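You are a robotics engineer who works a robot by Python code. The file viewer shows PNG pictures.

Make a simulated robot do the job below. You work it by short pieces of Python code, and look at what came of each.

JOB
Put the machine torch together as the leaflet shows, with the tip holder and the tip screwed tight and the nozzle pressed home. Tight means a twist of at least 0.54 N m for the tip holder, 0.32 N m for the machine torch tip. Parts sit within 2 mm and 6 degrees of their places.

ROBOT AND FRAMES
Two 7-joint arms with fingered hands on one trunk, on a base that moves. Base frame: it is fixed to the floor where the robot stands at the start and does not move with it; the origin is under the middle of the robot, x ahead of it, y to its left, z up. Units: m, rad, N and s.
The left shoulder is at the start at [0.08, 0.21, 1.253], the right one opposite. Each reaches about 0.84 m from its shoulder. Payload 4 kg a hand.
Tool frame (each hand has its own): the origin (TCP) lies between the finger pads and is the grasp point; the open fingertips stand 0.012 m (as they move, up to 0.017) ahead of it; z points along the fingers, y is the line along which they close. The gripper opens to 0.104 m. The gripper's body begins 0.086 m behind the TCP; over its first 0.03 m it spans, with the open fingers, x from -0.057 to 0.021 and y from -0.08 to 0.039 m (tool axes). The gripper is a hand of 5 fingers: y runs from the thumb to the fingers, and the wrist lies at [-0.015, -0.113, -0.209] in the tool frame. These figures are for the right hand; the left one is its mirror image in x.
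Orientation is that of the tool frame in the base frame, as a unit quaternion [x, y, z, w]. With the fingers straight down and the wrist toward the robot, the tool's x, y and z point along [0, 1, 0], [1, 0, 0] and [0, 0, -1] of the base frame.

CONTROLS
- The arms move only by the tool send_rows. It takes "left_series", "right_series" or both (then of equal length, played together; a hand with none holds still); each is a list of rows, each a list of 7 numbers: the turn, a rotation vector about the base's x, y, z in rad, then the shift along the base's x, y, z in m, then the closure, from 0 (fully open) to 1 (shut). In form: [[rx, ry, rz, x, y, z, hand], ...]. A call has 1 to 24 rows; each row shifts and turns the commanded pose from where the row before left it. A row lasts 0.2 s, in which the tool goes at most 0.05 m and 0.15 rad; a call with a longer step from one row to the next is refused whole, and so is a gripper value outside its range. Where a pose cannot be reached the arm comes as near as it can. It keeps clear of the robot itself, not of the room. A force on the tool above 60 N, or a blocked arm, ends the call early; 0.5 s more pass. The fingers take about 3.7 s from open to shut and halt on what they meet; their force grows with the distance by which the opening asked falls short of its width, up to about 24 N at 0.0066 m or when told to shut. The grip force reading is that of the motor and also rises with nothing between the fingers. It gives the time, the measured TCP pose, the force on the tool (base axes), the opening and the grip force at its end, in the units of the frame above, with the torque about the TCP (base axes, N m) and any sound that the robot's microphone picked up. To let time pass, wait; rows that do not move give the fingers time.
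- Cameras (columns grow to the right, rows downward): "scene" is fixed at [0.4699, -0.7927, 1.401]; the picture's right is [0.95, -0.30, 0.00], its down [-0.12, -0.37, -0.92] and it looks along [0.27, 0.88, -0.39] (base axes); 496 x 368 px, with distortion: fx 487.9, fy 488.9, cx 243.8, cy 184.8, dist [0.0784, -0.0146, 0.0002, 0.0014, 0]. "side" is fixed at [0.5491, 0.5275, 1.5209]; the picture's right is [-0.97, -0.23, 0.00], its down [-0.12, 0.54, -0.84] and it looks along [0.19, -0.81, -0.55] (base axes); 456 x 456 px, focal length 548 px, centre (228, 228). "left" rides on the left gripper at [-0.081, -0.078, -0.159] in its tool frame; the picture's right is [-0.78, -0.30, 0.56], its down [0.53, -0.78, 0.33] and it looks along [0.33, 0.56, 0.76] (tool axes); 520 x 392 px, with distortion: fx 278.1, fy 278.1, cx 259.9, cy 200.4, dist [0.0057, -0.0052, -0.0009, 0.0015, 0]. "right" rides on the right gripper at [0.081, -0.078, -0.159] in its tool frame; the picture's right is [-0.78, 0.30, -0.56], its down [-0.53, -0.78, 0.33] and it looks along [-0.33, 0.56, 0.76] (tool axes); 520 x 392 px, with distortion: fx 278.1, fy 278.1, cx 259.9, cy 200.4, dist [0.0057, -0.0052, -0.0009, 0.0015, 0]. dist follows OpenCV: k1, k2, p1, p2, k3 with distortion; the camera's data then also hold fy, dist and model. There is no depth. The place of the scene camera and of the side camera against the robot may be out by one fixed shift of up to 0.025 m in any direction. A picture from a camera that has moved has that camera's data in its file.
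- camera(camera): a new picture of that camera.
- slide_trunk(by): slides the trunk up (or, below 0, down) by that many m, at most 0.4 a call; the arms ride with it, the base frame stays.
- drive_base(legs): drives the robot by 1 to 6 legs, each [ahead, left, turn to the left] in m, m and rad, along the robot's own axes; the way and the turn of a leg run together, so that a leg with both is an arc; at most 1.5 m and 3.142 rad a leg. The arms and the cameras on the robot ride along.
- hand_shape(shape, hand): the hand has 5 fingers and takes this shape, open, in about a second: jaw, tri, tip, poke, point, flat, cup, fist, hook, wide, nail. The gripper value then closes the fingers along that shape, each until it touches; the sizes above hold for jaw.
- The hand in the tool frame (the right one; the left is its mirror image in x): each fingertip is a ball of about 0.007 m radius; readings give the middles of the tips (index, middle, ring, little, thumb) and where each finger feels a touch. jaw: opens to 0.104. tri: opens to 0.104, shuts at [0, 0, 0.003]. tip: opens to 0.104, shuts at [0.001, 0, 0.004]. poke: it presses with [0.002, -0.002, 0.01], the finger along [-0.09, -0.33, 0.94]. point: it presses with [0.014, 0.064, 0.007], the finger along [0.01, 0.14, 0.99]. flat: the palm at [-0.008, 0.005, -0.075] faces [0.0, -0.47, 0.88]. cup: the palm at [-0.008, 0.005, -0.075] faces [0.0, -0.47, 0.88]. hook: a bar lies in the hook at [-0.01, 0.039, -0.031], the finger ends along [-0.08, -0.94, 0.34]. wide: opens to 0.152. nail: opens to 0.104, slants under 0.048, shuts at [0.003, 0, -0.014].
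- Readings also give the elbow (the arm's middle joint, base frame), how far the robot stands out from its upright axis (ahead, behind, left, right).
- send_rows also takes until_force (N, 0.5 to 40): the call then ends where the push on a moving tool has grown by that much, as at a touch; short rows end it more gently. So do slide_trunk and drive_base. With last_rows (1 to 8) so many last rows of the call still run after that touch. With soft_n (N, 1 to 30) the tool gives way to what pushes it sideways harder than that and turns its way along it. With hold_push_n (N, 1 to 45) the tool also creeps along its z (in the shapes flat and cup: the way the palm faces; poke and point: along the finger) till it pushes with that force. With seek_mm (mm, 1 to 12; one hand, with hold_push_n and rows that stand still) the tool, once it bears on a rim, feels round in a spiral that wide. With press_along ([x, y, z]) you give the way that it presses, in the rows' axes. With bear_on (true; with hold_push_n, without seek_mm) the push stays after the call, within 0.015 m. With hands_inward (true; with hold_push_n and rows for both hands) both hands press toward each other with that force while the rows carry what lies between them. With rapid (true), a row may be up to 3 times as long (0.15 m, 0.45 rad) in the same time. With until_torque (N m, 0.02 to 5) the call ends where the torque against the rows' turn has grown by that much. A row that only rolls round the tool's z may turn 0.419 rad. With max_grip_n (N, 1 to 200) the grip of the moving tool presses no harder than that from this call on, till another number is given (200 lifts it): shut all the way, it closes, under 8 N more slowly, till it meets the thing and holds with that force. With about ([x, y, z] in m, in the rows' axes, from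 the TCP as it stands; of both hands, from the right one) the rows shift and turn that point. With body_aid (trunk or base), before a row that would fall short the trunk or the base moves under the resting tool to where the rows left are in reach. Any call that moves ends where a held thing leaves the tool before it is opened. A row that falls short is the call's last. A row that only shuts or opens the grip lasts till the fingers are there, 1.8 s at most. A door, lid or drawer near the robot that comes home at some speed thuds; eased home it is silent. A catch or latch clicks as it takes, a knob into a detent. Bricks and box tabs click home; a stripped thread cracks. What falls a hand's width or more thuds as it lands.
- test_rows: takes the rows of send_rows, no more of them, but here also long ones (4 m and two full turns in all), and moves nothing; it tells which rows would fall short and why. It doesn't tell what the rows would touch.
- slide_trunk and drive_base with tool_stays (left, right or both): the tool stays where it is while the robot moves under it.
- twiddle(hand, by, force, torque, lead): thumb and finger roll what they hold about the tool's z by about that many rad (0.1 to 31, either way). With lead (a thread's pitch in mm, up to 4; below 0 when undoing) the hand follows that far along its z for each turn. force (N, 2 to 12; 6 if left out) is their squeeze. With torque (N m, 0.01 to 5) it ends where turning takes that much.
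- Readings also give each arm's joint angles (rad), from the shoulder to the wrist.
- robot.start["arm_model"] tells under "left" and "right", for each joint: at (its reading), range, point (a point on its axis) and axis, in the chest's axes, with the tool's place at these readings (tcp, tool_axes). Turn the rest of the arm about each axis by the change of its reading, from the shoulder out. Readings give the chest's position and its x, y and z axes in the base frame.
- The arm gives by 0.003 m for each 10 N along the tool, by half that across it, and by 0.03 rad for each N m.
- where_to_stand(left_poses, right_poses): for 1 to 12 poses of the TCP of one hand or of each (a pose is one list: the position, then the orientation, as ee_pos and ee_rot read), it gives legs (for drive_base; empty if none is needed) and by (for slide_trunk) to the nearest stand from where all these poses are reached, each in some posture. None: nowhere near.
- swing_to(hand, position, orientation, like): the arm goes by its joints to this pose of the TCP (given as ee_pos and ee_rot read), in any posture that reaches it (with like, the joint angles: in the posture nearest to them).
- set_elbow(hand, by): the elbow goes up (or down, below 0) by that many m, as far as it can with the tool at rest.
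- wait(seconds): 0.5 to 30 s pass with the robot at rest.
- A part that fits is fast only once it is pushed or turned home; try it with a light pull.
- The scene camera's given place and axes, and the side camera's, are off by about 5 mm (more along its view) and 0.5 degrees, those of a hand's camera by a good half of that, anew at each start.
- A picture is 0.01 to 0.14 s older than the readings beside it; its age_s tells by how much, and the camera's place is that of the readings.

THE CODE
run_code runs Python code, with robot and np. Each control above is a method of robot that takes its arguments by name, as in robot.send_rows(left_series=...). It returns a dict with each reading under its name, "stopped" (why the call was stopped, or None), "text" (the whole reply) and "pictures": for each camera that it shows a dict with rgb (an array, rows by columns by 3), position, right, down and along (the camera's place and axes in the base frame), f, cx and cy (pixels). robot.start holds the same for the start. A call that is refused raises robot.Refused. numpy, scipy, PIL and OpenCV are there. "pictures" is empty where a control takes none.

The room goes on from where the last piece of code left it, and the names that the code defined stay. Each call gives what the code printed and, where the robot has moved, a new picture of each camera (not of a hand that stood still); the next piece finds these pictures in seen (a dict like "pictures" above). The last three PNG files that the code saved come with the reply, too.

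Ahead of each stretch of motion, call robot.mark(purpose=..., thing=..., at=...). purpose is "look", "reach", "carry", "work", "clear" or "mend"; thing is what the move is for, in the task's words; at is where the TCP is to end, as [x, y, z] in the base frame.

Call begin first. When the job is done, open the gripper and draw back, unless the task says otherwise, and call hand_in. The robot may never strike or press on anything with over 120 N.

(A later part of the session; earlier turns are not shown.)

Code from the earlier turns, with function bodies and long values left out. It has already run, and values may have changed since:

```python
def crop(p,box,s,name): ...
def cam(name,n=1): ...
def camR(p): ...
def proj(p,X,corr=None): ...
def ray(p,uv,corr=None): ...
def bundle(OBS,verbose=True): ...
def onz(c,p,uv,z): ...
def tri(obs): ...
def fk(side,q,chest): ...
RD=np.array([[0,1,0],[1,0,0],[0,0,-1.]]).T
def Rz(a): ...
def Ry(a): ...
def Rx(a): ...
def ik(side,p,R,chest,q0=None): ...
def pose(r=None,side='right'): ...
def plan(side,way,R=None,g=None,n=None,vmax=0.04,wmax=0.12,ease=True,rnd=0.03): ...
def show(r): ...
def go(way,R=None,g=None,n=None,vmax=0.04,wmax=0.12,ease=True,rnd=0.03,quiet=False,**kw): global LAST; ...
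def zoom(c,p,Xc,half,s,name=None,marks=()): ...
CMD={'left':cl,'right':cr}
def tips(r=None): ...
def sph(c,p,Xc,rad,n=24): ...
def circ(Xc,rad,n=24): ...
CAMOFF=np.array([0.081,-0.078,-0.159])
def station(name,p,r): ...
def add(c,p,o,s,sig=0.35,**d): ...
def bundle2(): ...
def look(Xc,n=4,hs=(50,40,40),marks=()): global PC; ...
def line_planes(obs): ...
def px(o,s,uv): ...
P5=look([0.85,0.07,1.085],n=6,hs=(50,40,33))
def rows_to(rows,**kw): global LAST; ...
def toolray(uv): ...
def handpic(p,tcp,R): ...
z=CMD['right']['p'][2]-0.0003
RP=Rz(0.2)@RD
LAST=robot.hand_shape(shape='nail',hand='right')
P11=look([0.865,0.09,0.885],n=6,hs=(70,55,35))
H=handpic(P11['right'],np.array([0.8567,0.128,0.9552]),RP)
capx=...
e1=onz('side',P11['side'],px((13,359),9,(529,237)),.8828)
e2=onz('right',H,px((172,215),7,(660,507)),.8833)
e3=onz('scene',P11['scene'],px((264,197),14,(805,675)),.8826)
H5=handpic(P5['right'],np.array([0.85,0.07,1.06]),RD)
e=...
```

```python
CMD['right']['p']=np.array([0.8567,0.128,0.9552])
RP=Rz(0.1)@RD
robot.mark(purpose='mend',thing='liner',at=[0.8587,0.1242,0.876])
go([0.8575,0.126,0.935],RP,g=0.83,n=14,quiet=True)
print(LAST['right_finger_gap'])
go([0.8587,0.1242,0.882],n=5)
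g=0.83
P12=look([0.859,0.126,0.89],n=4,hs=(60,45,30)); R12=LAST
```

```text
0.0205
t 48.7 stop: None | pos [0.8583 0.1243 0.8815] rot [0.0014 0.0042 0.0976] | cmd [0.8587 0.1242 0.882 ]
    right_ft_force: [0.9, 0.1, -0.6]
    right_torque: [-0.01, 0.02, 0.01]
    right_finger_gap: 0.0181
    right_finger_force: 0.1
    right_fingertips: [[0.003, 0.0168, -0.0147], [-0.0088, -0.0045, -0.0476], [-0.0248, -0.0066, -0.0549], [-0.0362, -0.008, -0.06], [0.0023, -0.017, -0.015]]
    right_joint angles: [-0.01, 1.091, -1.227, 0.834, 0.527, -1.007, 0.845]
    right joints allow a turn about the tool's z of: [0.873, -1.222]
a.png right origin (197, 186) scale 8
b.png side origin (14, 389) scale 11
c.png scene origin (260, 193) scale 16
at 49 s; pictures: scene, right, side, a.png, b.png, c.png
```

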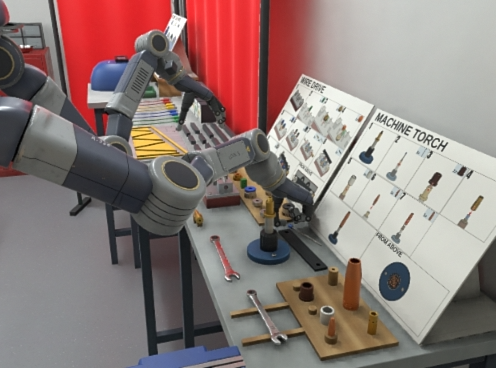

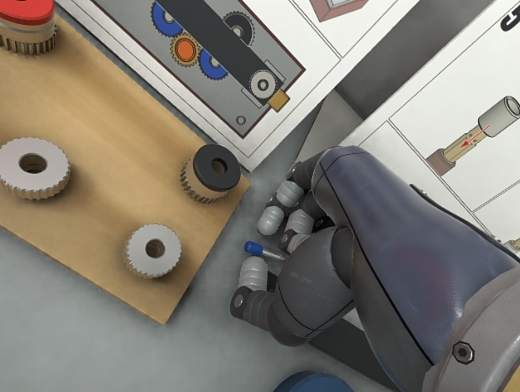

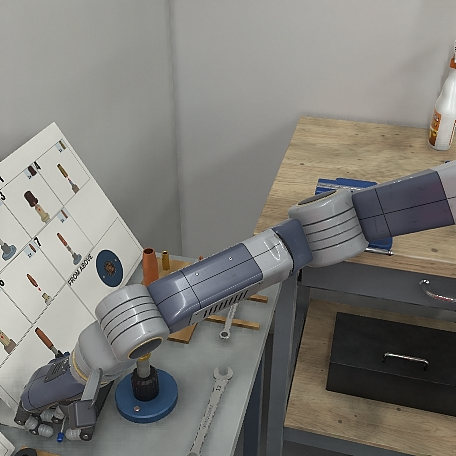

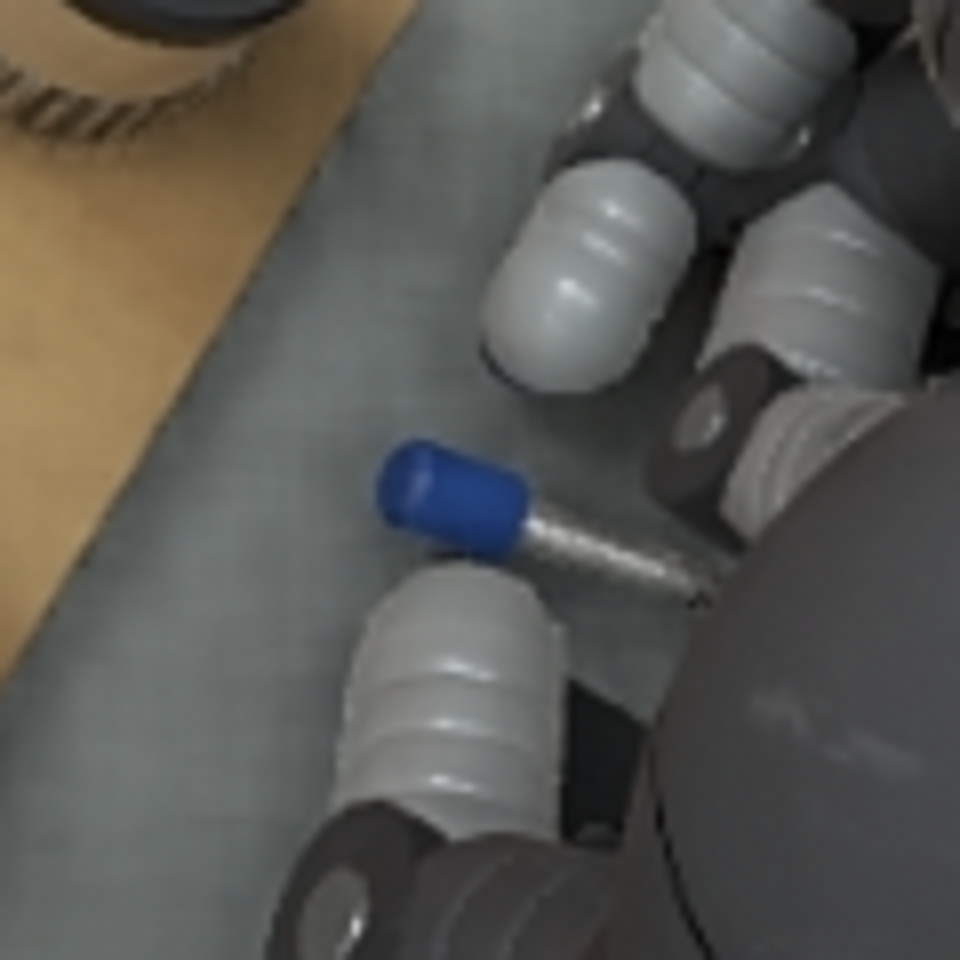

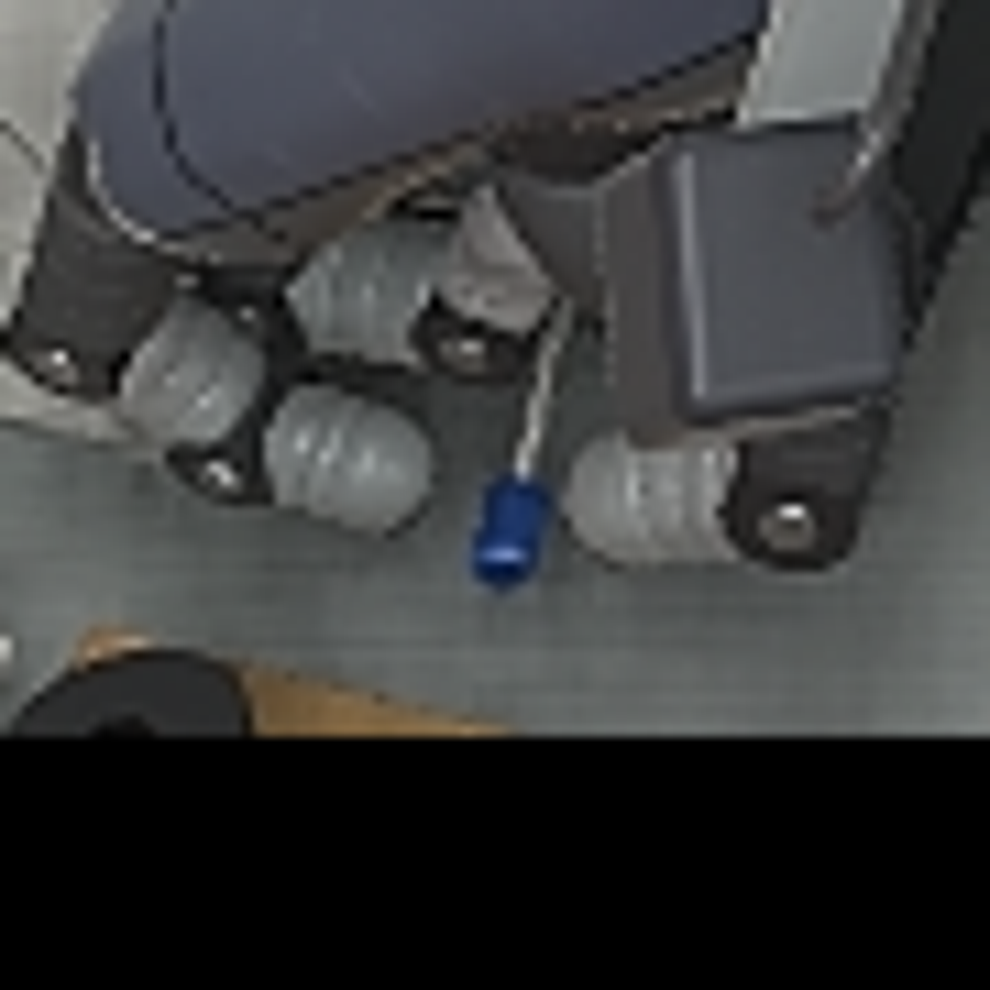

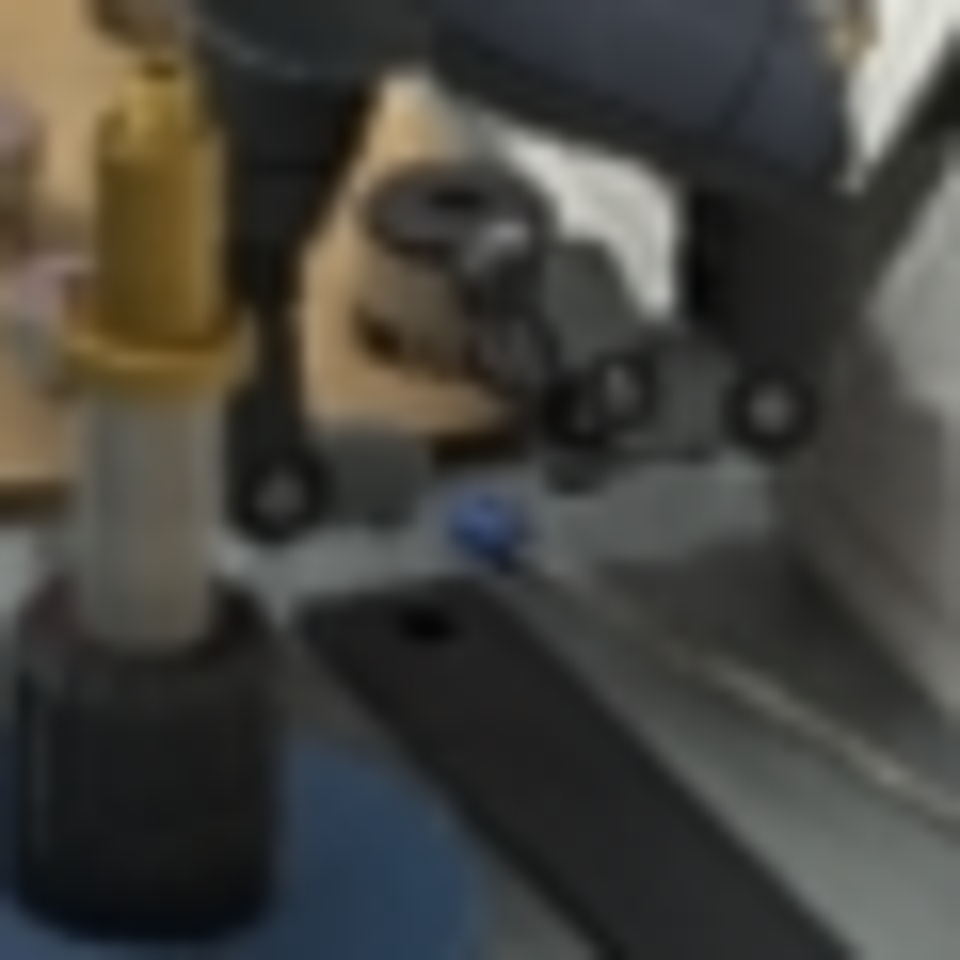

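```python
o,d=toolray(px((197,186),8,(453,498)))
for z in(-0.003,-0.002): print(o+d*(z-o[2])/d[2])
r=rows_to([[0,0,0,0,0,-0.0012,g]]*9,until_force=3)
```

```text
[ 0.0015  0.0014 -0.003 ]
[ 0.001   0.0019 -0.002 ]
t 50.8 stop: None | pos [0.858  0.1227 0.8728] rot [0.0028 0.     0.0976] | cmd [0.8587 0.1242 0.8712]
    right_ft_force: [-0.1, -1.4, 3.1]
    right_torque: [0.02, -0.06, -0.03]
    right_finger_gap: 0.0183
    right_finger_force: 0.0
    right_fingertips: [[0.003, 0.0168, -0.0147], [-0.0088, -0.0045, -0.0476], [-0.0248, -0.0066, -0.0549], [-0.0362, -0.008, -0.06], [0.0023, -0.017, -0.015]]
    right_touch: [[0.0066, 0.0174, -0.0068], -, -, -, -]
    right_joint angles: [-0.016, 1.077, -1.227, 0.813, 0.517, -0.981, 0.845]
    right joints allow a turn about the tool's z of: [0.873, -1.222]
at 51 s; pictures: scene, right, side
```

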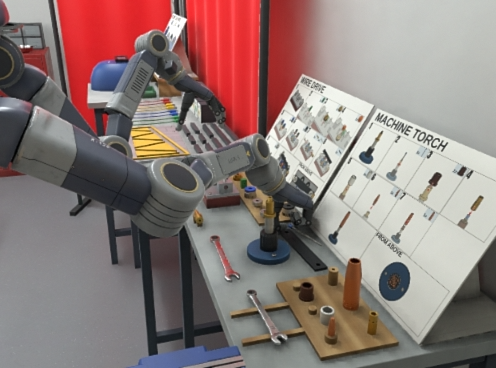

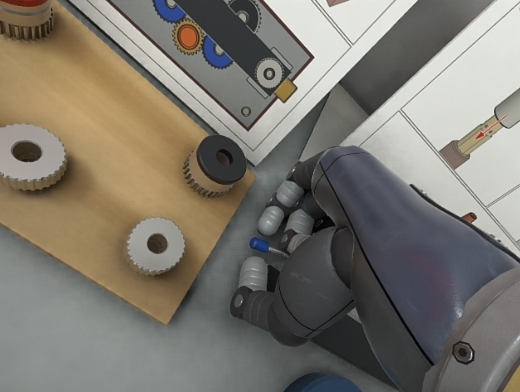

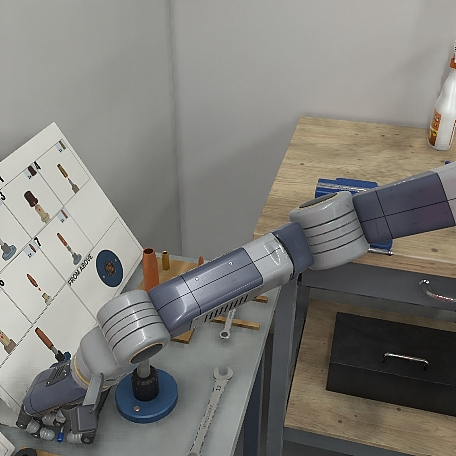

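```python
r=rows_to([[0,0,0,0,0,0,1.0]]*3,max_grip_n=5,hold_push_n=3)
P13=look([0.859,0.12,0.886],n=4,hs=(50,40,30)); R13=LAST
```

```text
t 52.7 stop: None | pos [0.8592 0.1237 0.8723] rot [0.0028 0.0028 0.0976] | cmd [0.8592 0.1237 0.8723]
    right_ft_force: [0.8, -0.9, 2.9]
    right_mean force: [0.36, -0.16, 2.31]
    right_torque: [0.0, 0.02, 0.01]
    right_finger_gap: 0.0052
    right_finger_force: 5.1
    right_fingertips: [[0.0041, 0.0076, -0.0154], [-0.0078, -0.0032, -0.0557], [-0.0249, -0.0076, -0.0627], [-0.0371, -0.0071, -0.0688], [0.0028, -0.0112, -0.0162]]
    right_touch: [[0.0046, 0.0061, -0.008], -, -, -, [0.0032, -0.0045, -0.0129]]
    right_joint angles: [-0.016, 1.077, -1.227, 0.815, 0.517, -0.981, 0.846]
    right joints allow a turn about the tool's z of: [0.873, -1.222]
a.png right origin (219, 201) scale 10
b.png side origin (22, 392) scale 12
c.png scene origin (261, 196) scale 16
at 53 s; pictures: scene, right, side, a.png, b.png, c.png
```

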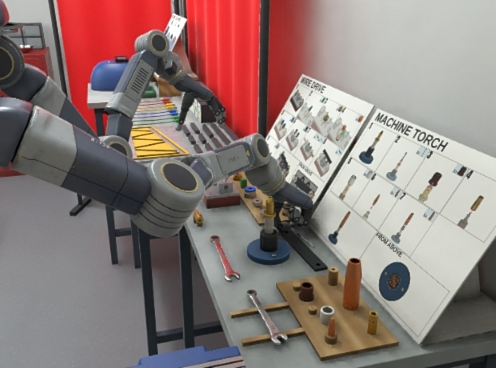

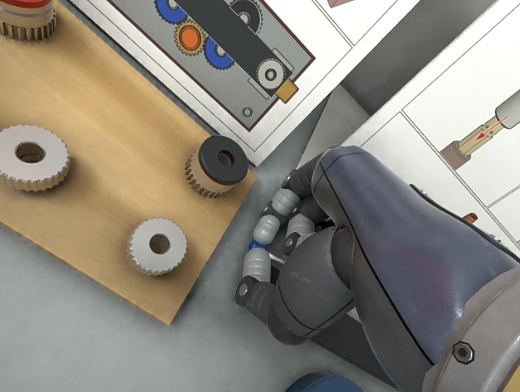

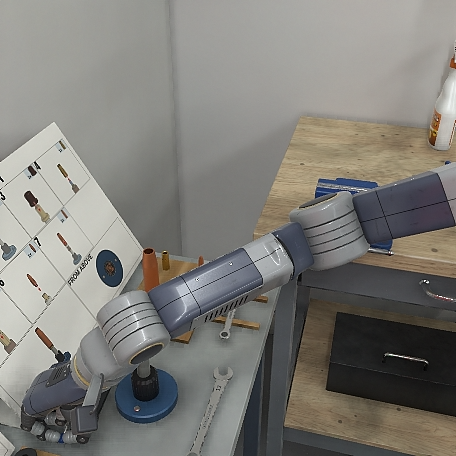

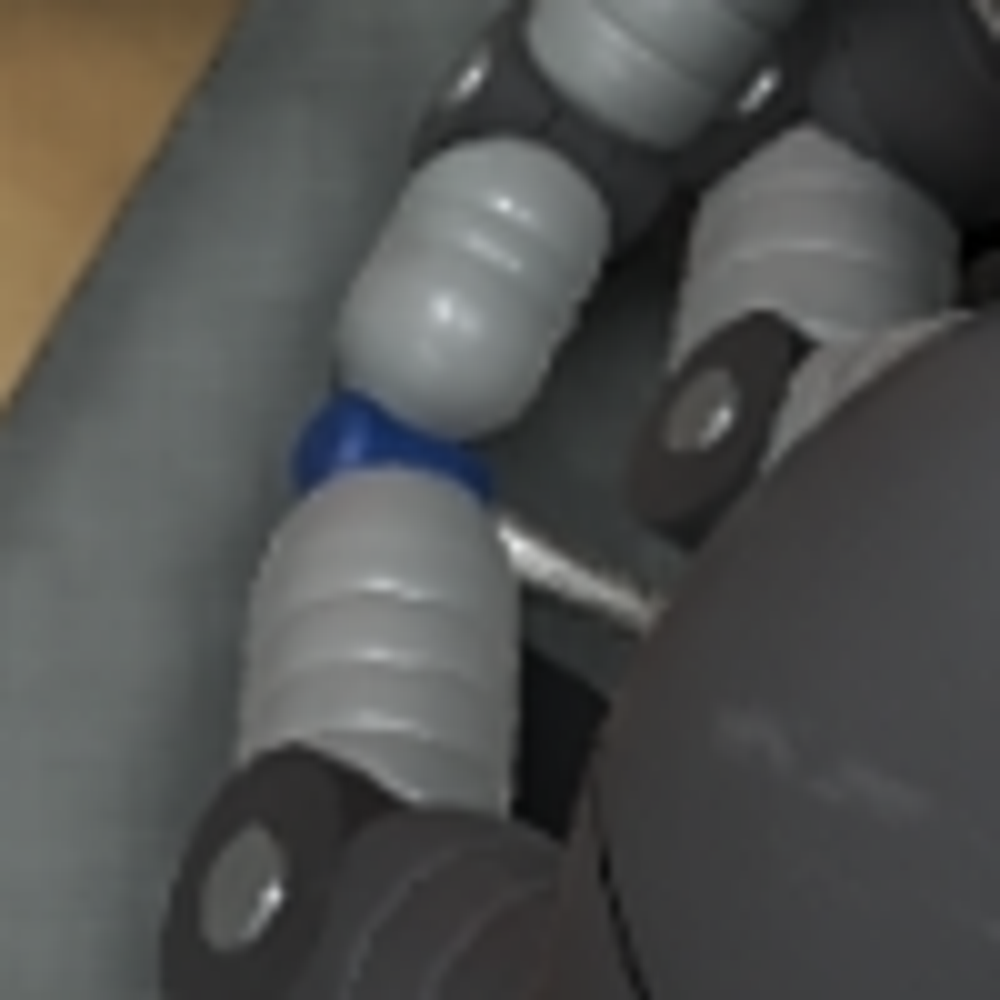

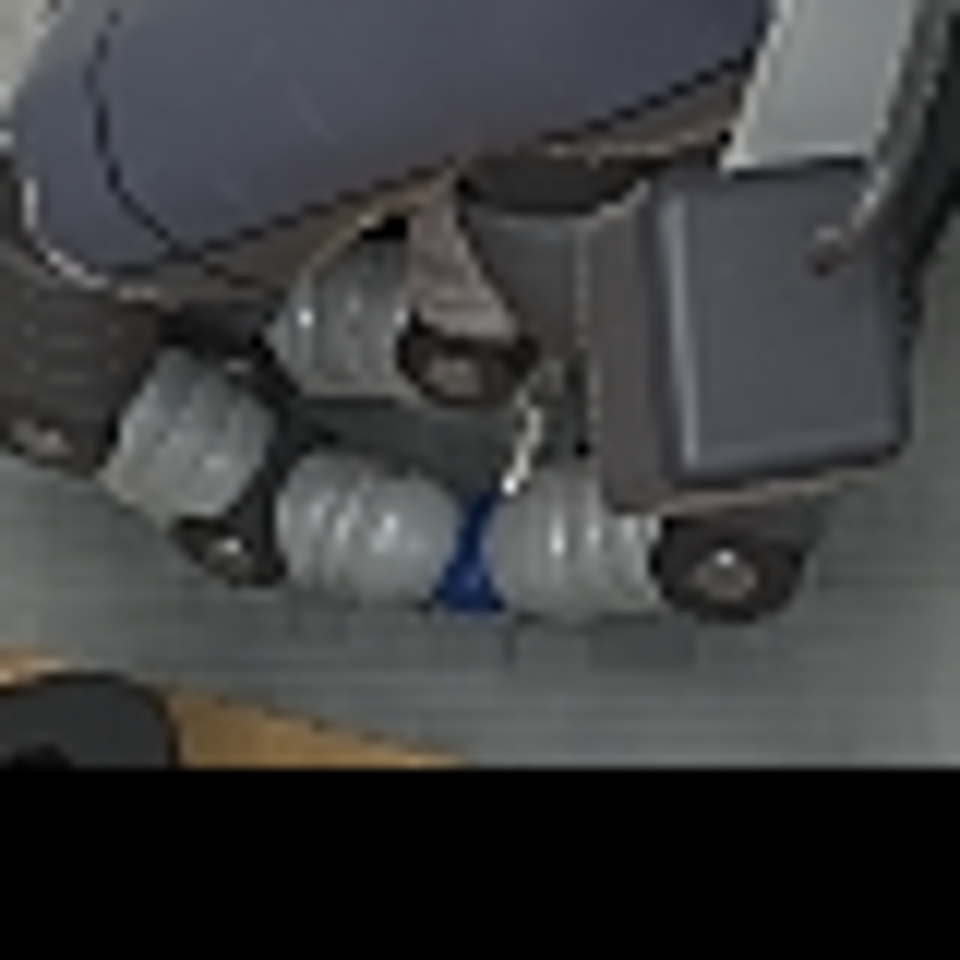

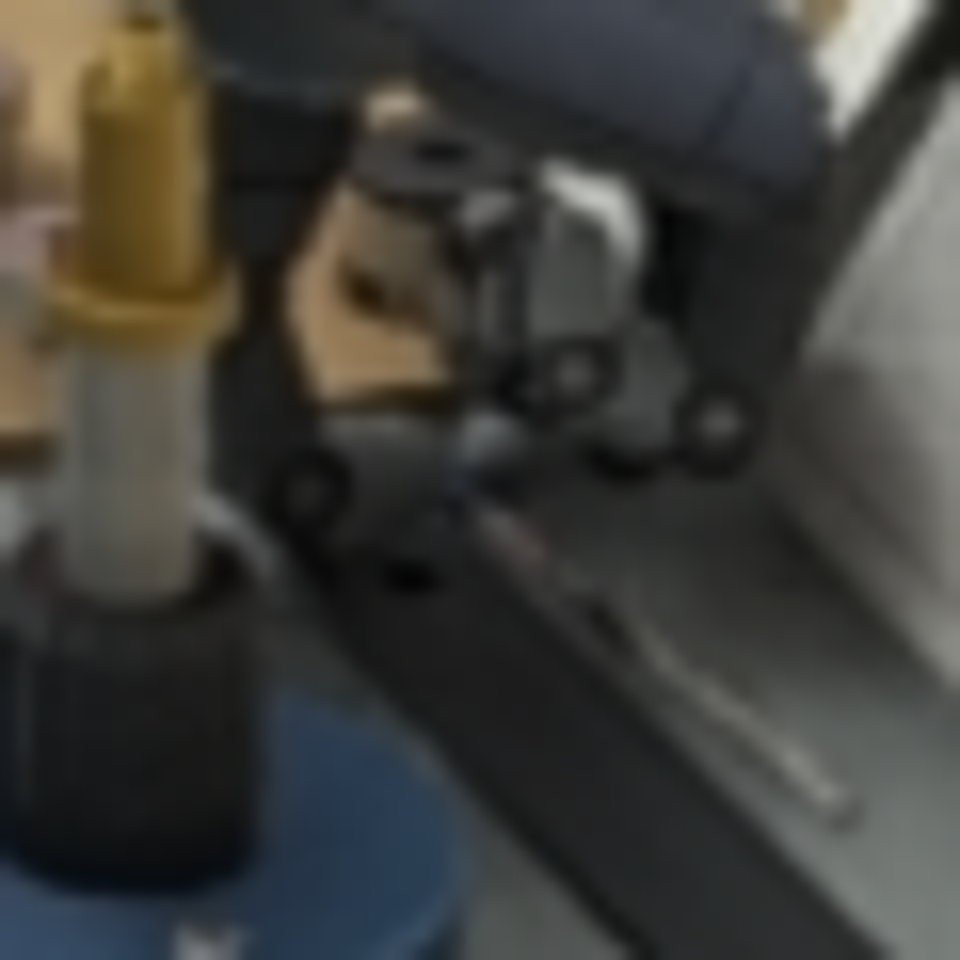

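```python
robot.mark(purpose='mend',thing='liner',at=[0.859,0.124,0.896])
r=rows_to([[0,0,0,0,0,0.008,1.0]]*3)
P14=look([0.862,0.10,0.905],n=4,hs=(60,50,36)); R14=LAST
```

```text
t 53.8 stop: None | pos [0.8584 0.1245 0.8963] rot [0.0028 0.0028 0.0976] | cmd [0.8592 0.1237 0.8963]
    right_ft_force: [0.6, -0.2, -0.7]
    right_torque: [0.02, 0.0, -0.03]
    right_finger_gap: 0.0045
    right_finger_force: 5.6
    right_fingertips: [[0.0041, 0.0067, -0.0142], [-0.0077, -0.0031, -0.0577], [-0.0257, -0.0056, -0.0635], [-0.0376, -0.0063, -0.0687], [0.0015, -0.0111, -0.016]]
    right_touch: [[0.0022, 0.0021, -0.0111], -, -, -, [0.0031, -0.0049, -0.0127]]
    right_joint angles: [0.003, 1.101, -1.21, 0.869, 0.527, -1.044, 0.836]
    right joints allow a turn about the tool's z of: [0.873, -1.222]
a.png right origin (226, 204) scale 8
b.png side origin (15, 361) scale 10
c.png scene origin (260, 186) scale 13
at 54 s; pictures: scene, right, side, a.png, b.png, c.png
```

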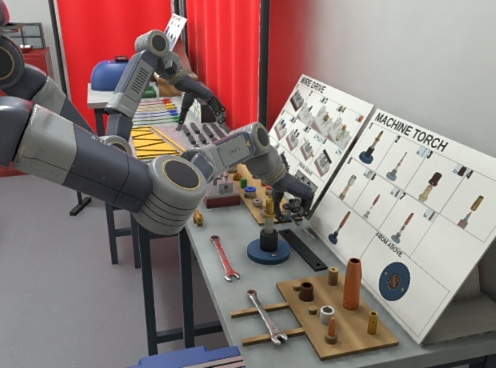

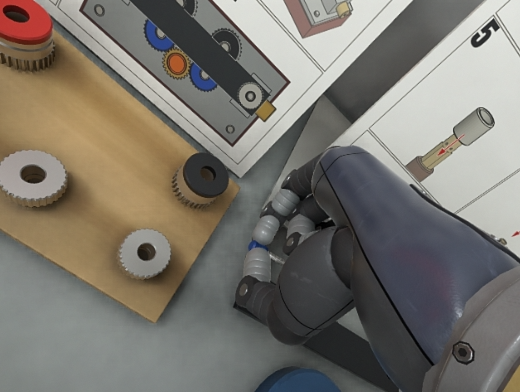

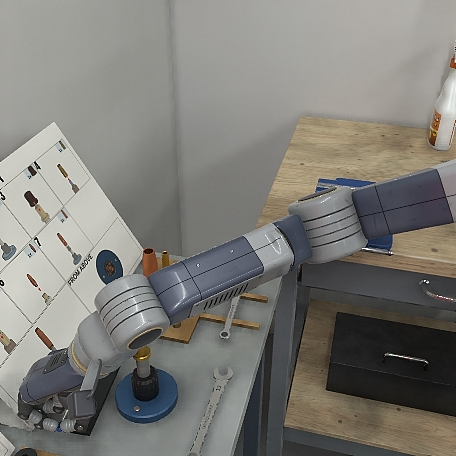

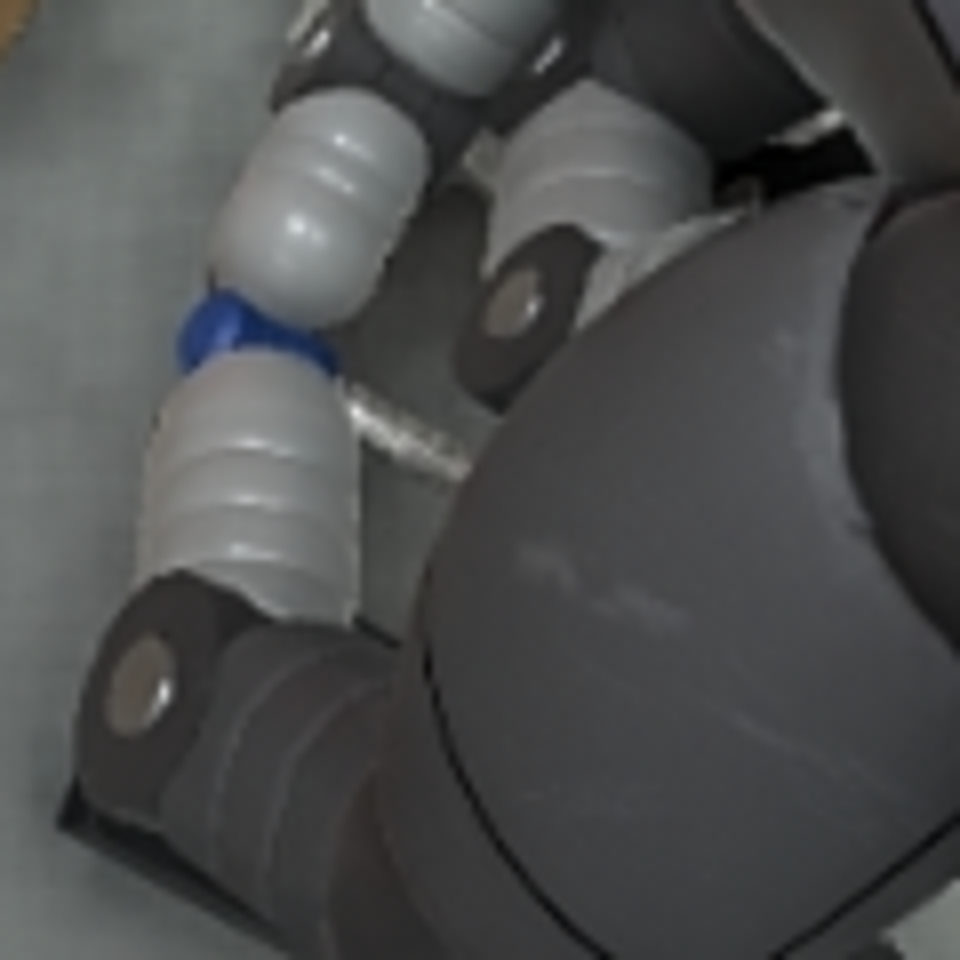

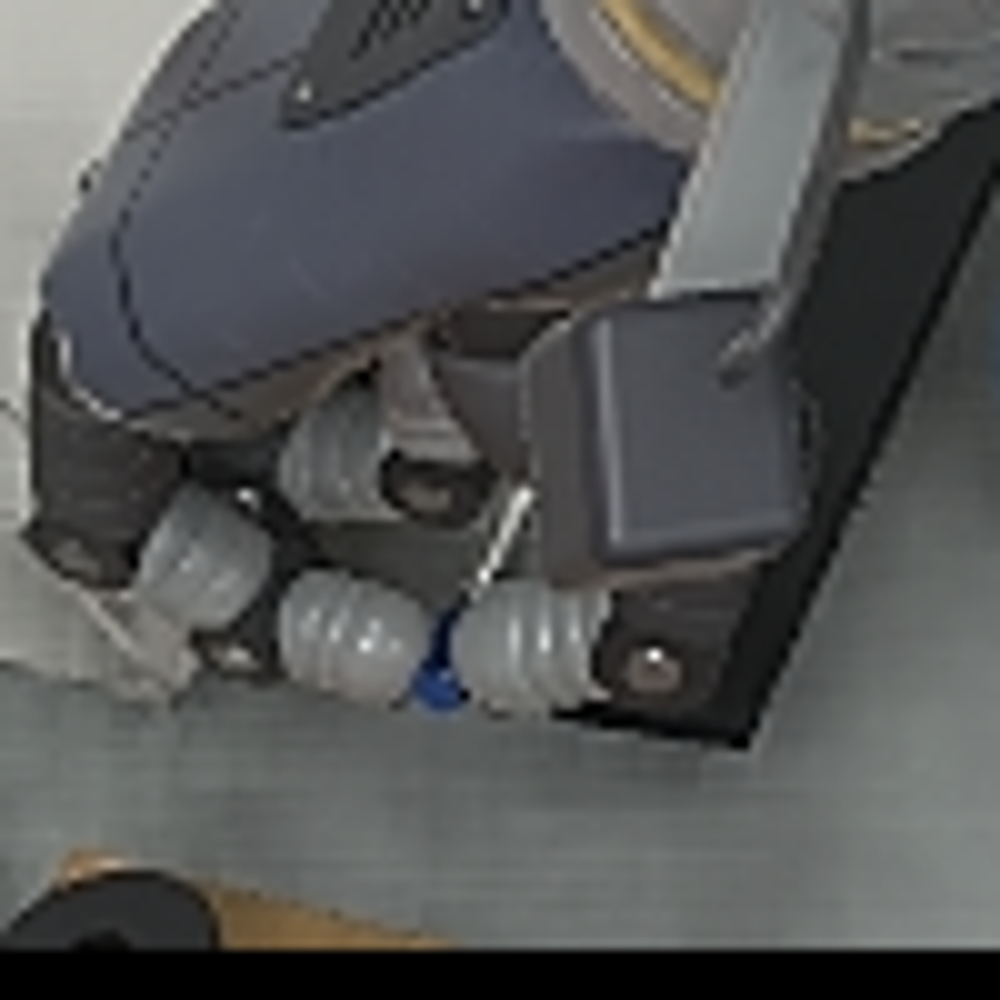

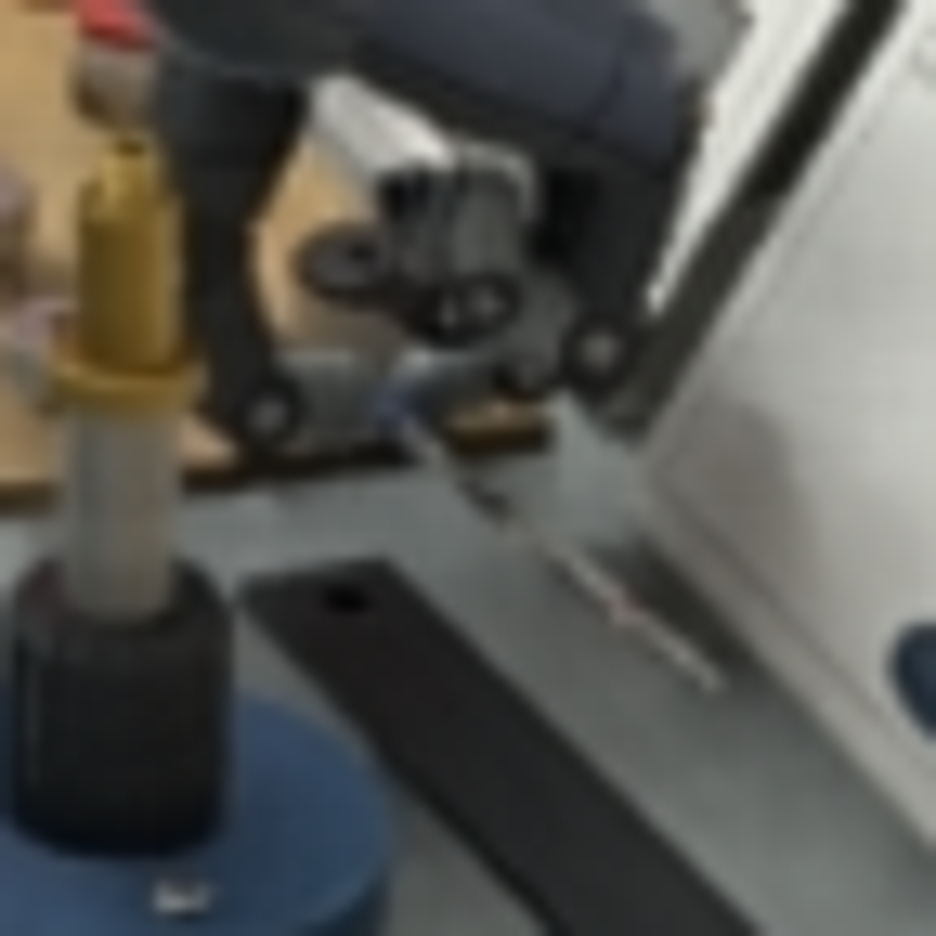

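```python
LAST=robot.wait(seconds=4); show(LAST)
P15=look([0.862,0.10,0.905],n=4,hs=(60,50,36)); R15=LAST
def blue(p,box):
    a=p['rgb'][box[1]:box[3],box[0]:box[2]].astype(float); w=np.clip(a[...,2]-a[...,0]-15,0,None)
    yy,xx=np.mgrid[box[1]:box[3],box[0]:box[2]]; return (w*xx).sum()/w.sum(),(w*yy).sum()/w.sum(),w.sum()
for Pk in(P13,P14,P15): print(blue(Pk['right'],(240,230,280,262)))
```

```text
t 57.8 stop: None | pos [0.8584 0.1246 0.8964] rot [0.0028 0.0028 0.0976] | cmd [0.8592 0.1237 0.8963]
    right_ft_force: [-0.6, -0.1, 0.5]
    right_mean force: [-0.14, -0.17, -0.09]
    right_torque: [0.02, 0.01, 0.0]
    right_finger_gap: 0.0031
    right_finger_force: 4.7
    right_fingertips: [[0.0041, 0.0067, -0.0142], [-0.0077, -0.0031, -0.0577], [-0.0252, -0.005, -0.0636], [-0.0376, -0.0063, -0.0687], [0.0032, -0.0108, -0.0154]]
    right_touch: [[0.0027, 0.0009, -0.0093], -, -, -, [0.0033, -0.0049, -0.0134]]
    right_joint angles: [0.002, 1.101, -1.21, 0.869, 0.527, -1.044, 0.834]
a.png right origin (226, 204) scale 8
b.png side origin (15, 361) scale 10
c.png scene origin (260, 186) scale 13
(np.float64(256.38168631006346), np.float64(245.0655031731641), np.float64(4412.0))
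(np.float64(255.29520467836258), np.float64(245.00912280701755), np.float64(4275.0))
(np.float64(253.843743054012), np.float64(245.00577906201377), np.float64(4499.0))
at 58 s; pictures: scene, side, a.png, b.png, c.png
```

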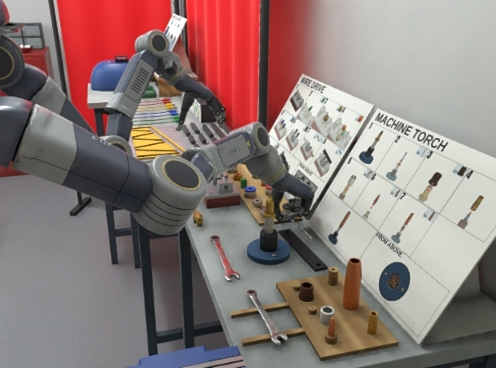

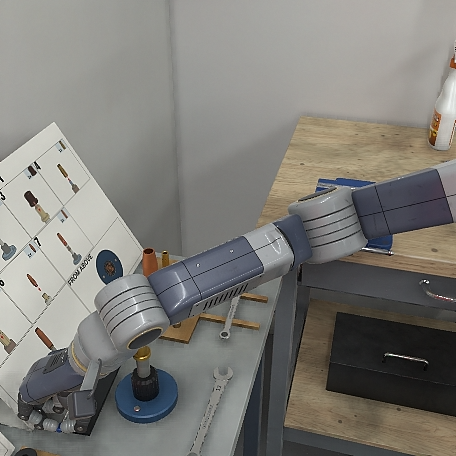

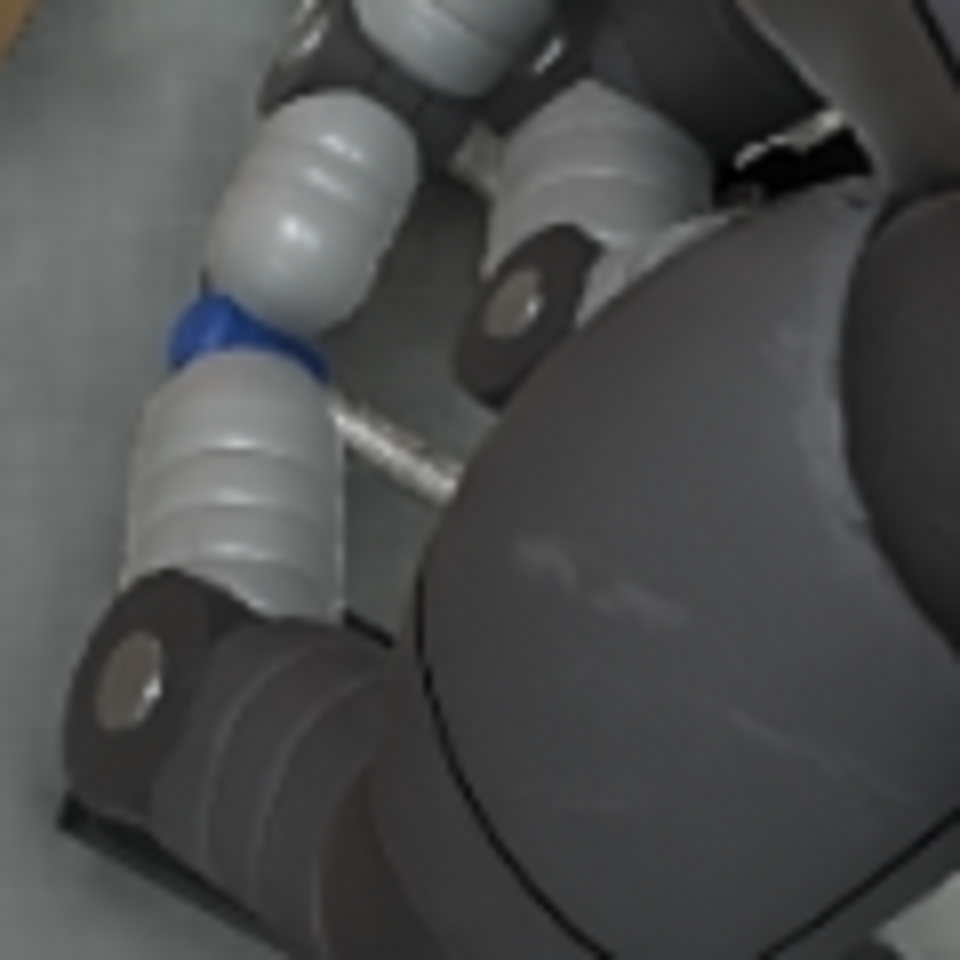

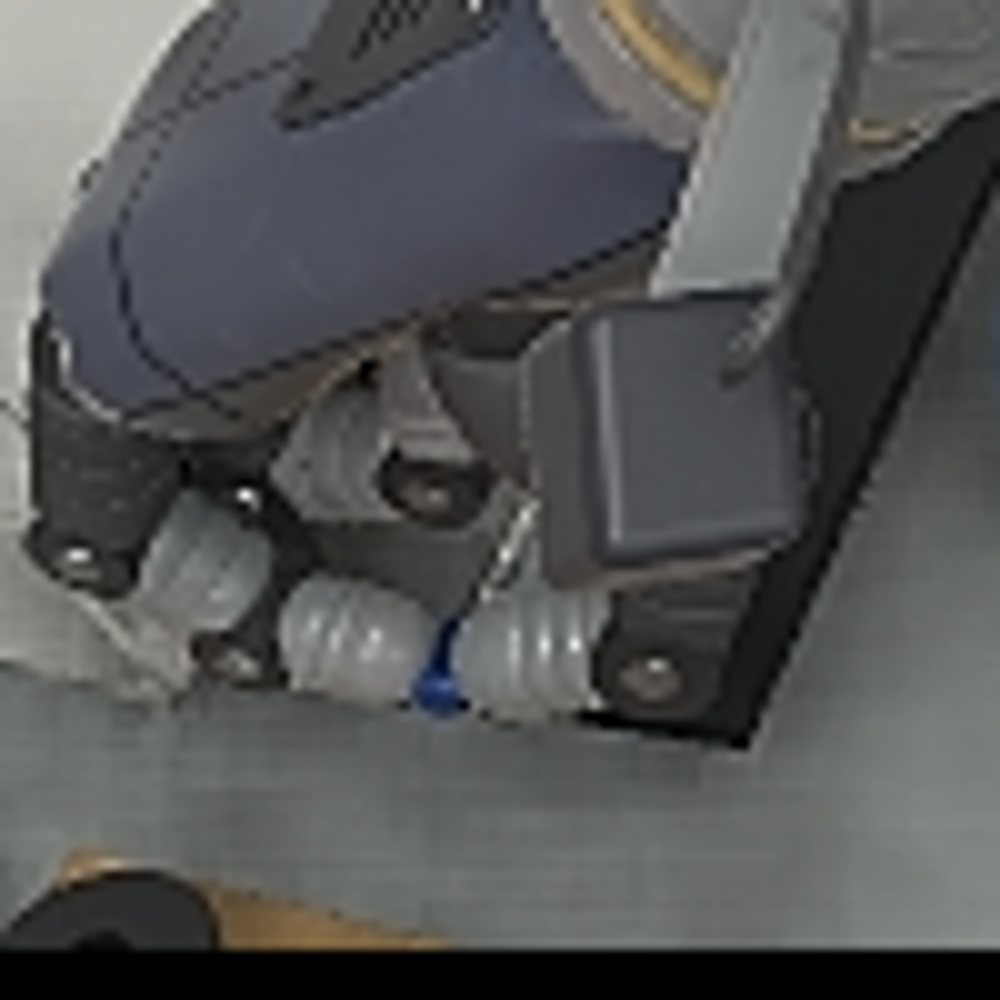

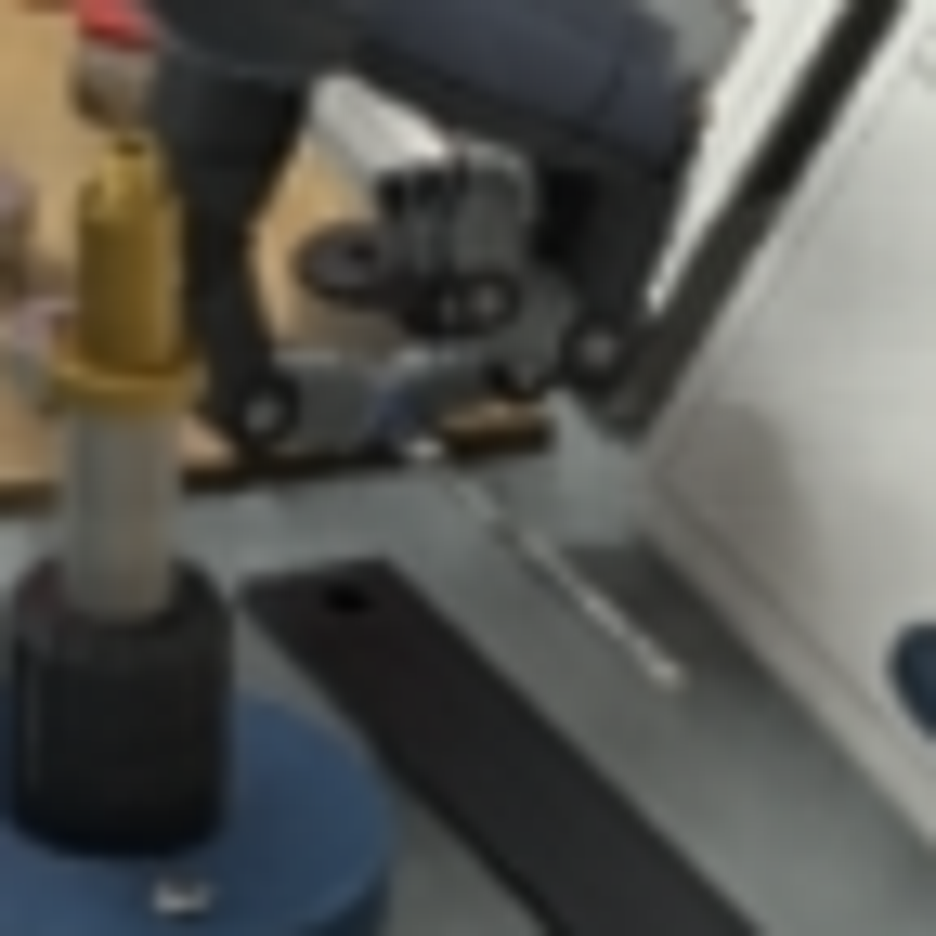

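```python
LAST=robot.wait(seconds=4); show(LAST)
P16=look([0.862,0.10,0.905],n=4,hs=(60,50,36)); R16=LAST
for Pk in(P15,P16): print(blue(Pk['right'],(240,230,280,262)))
```

```text
t 61.8 stop: None | pos [0.8584 0.1246 0.8964] rot [0.0028 0.0028 0.0976] | cmd [0.8592 0.1237 0.8963]
    right_ft_force: [0.7, -0.2, -0.1]
    right_mean force: [0.08, 0.18, -0.01]
    right_torque: [0.0, -0.02, -0.01]
    right_finger_gap: 0.0028
    right_finger_force: 4.9
    right_fingertips: [[0.0041, 0.0067, -0.0142], [-0.0077, -0.0031, -0.0577], [-0.0252, -0.005, -0.0636], [-0.0376, -0.0063, -0.0687], [0.0024, -0.0112, -0.0151]]
    right_touch: [[0.0009, 0.0006, -0.0105], -, -, -, [0.0035, -0.0046, -0.011]]
    right_joint angles: [0.002, 1.101, -1.21, 0.869, 0.527, -1.044, 0.834]
a.png right origin (226, 204) scale 8
b.png side origin (15, 361) scale 10
c.png scene origin (260, 186) scale 13
(np.float64(253.843743054012), np.float64(245.00577906201377), np.float64(4499.0))
(np.float64(253.7056984852128), np.float64(245.44241404183697), np.float64(4159.0))
at 62 s; pictures: scene, side, a.png, b.png, c.png
```

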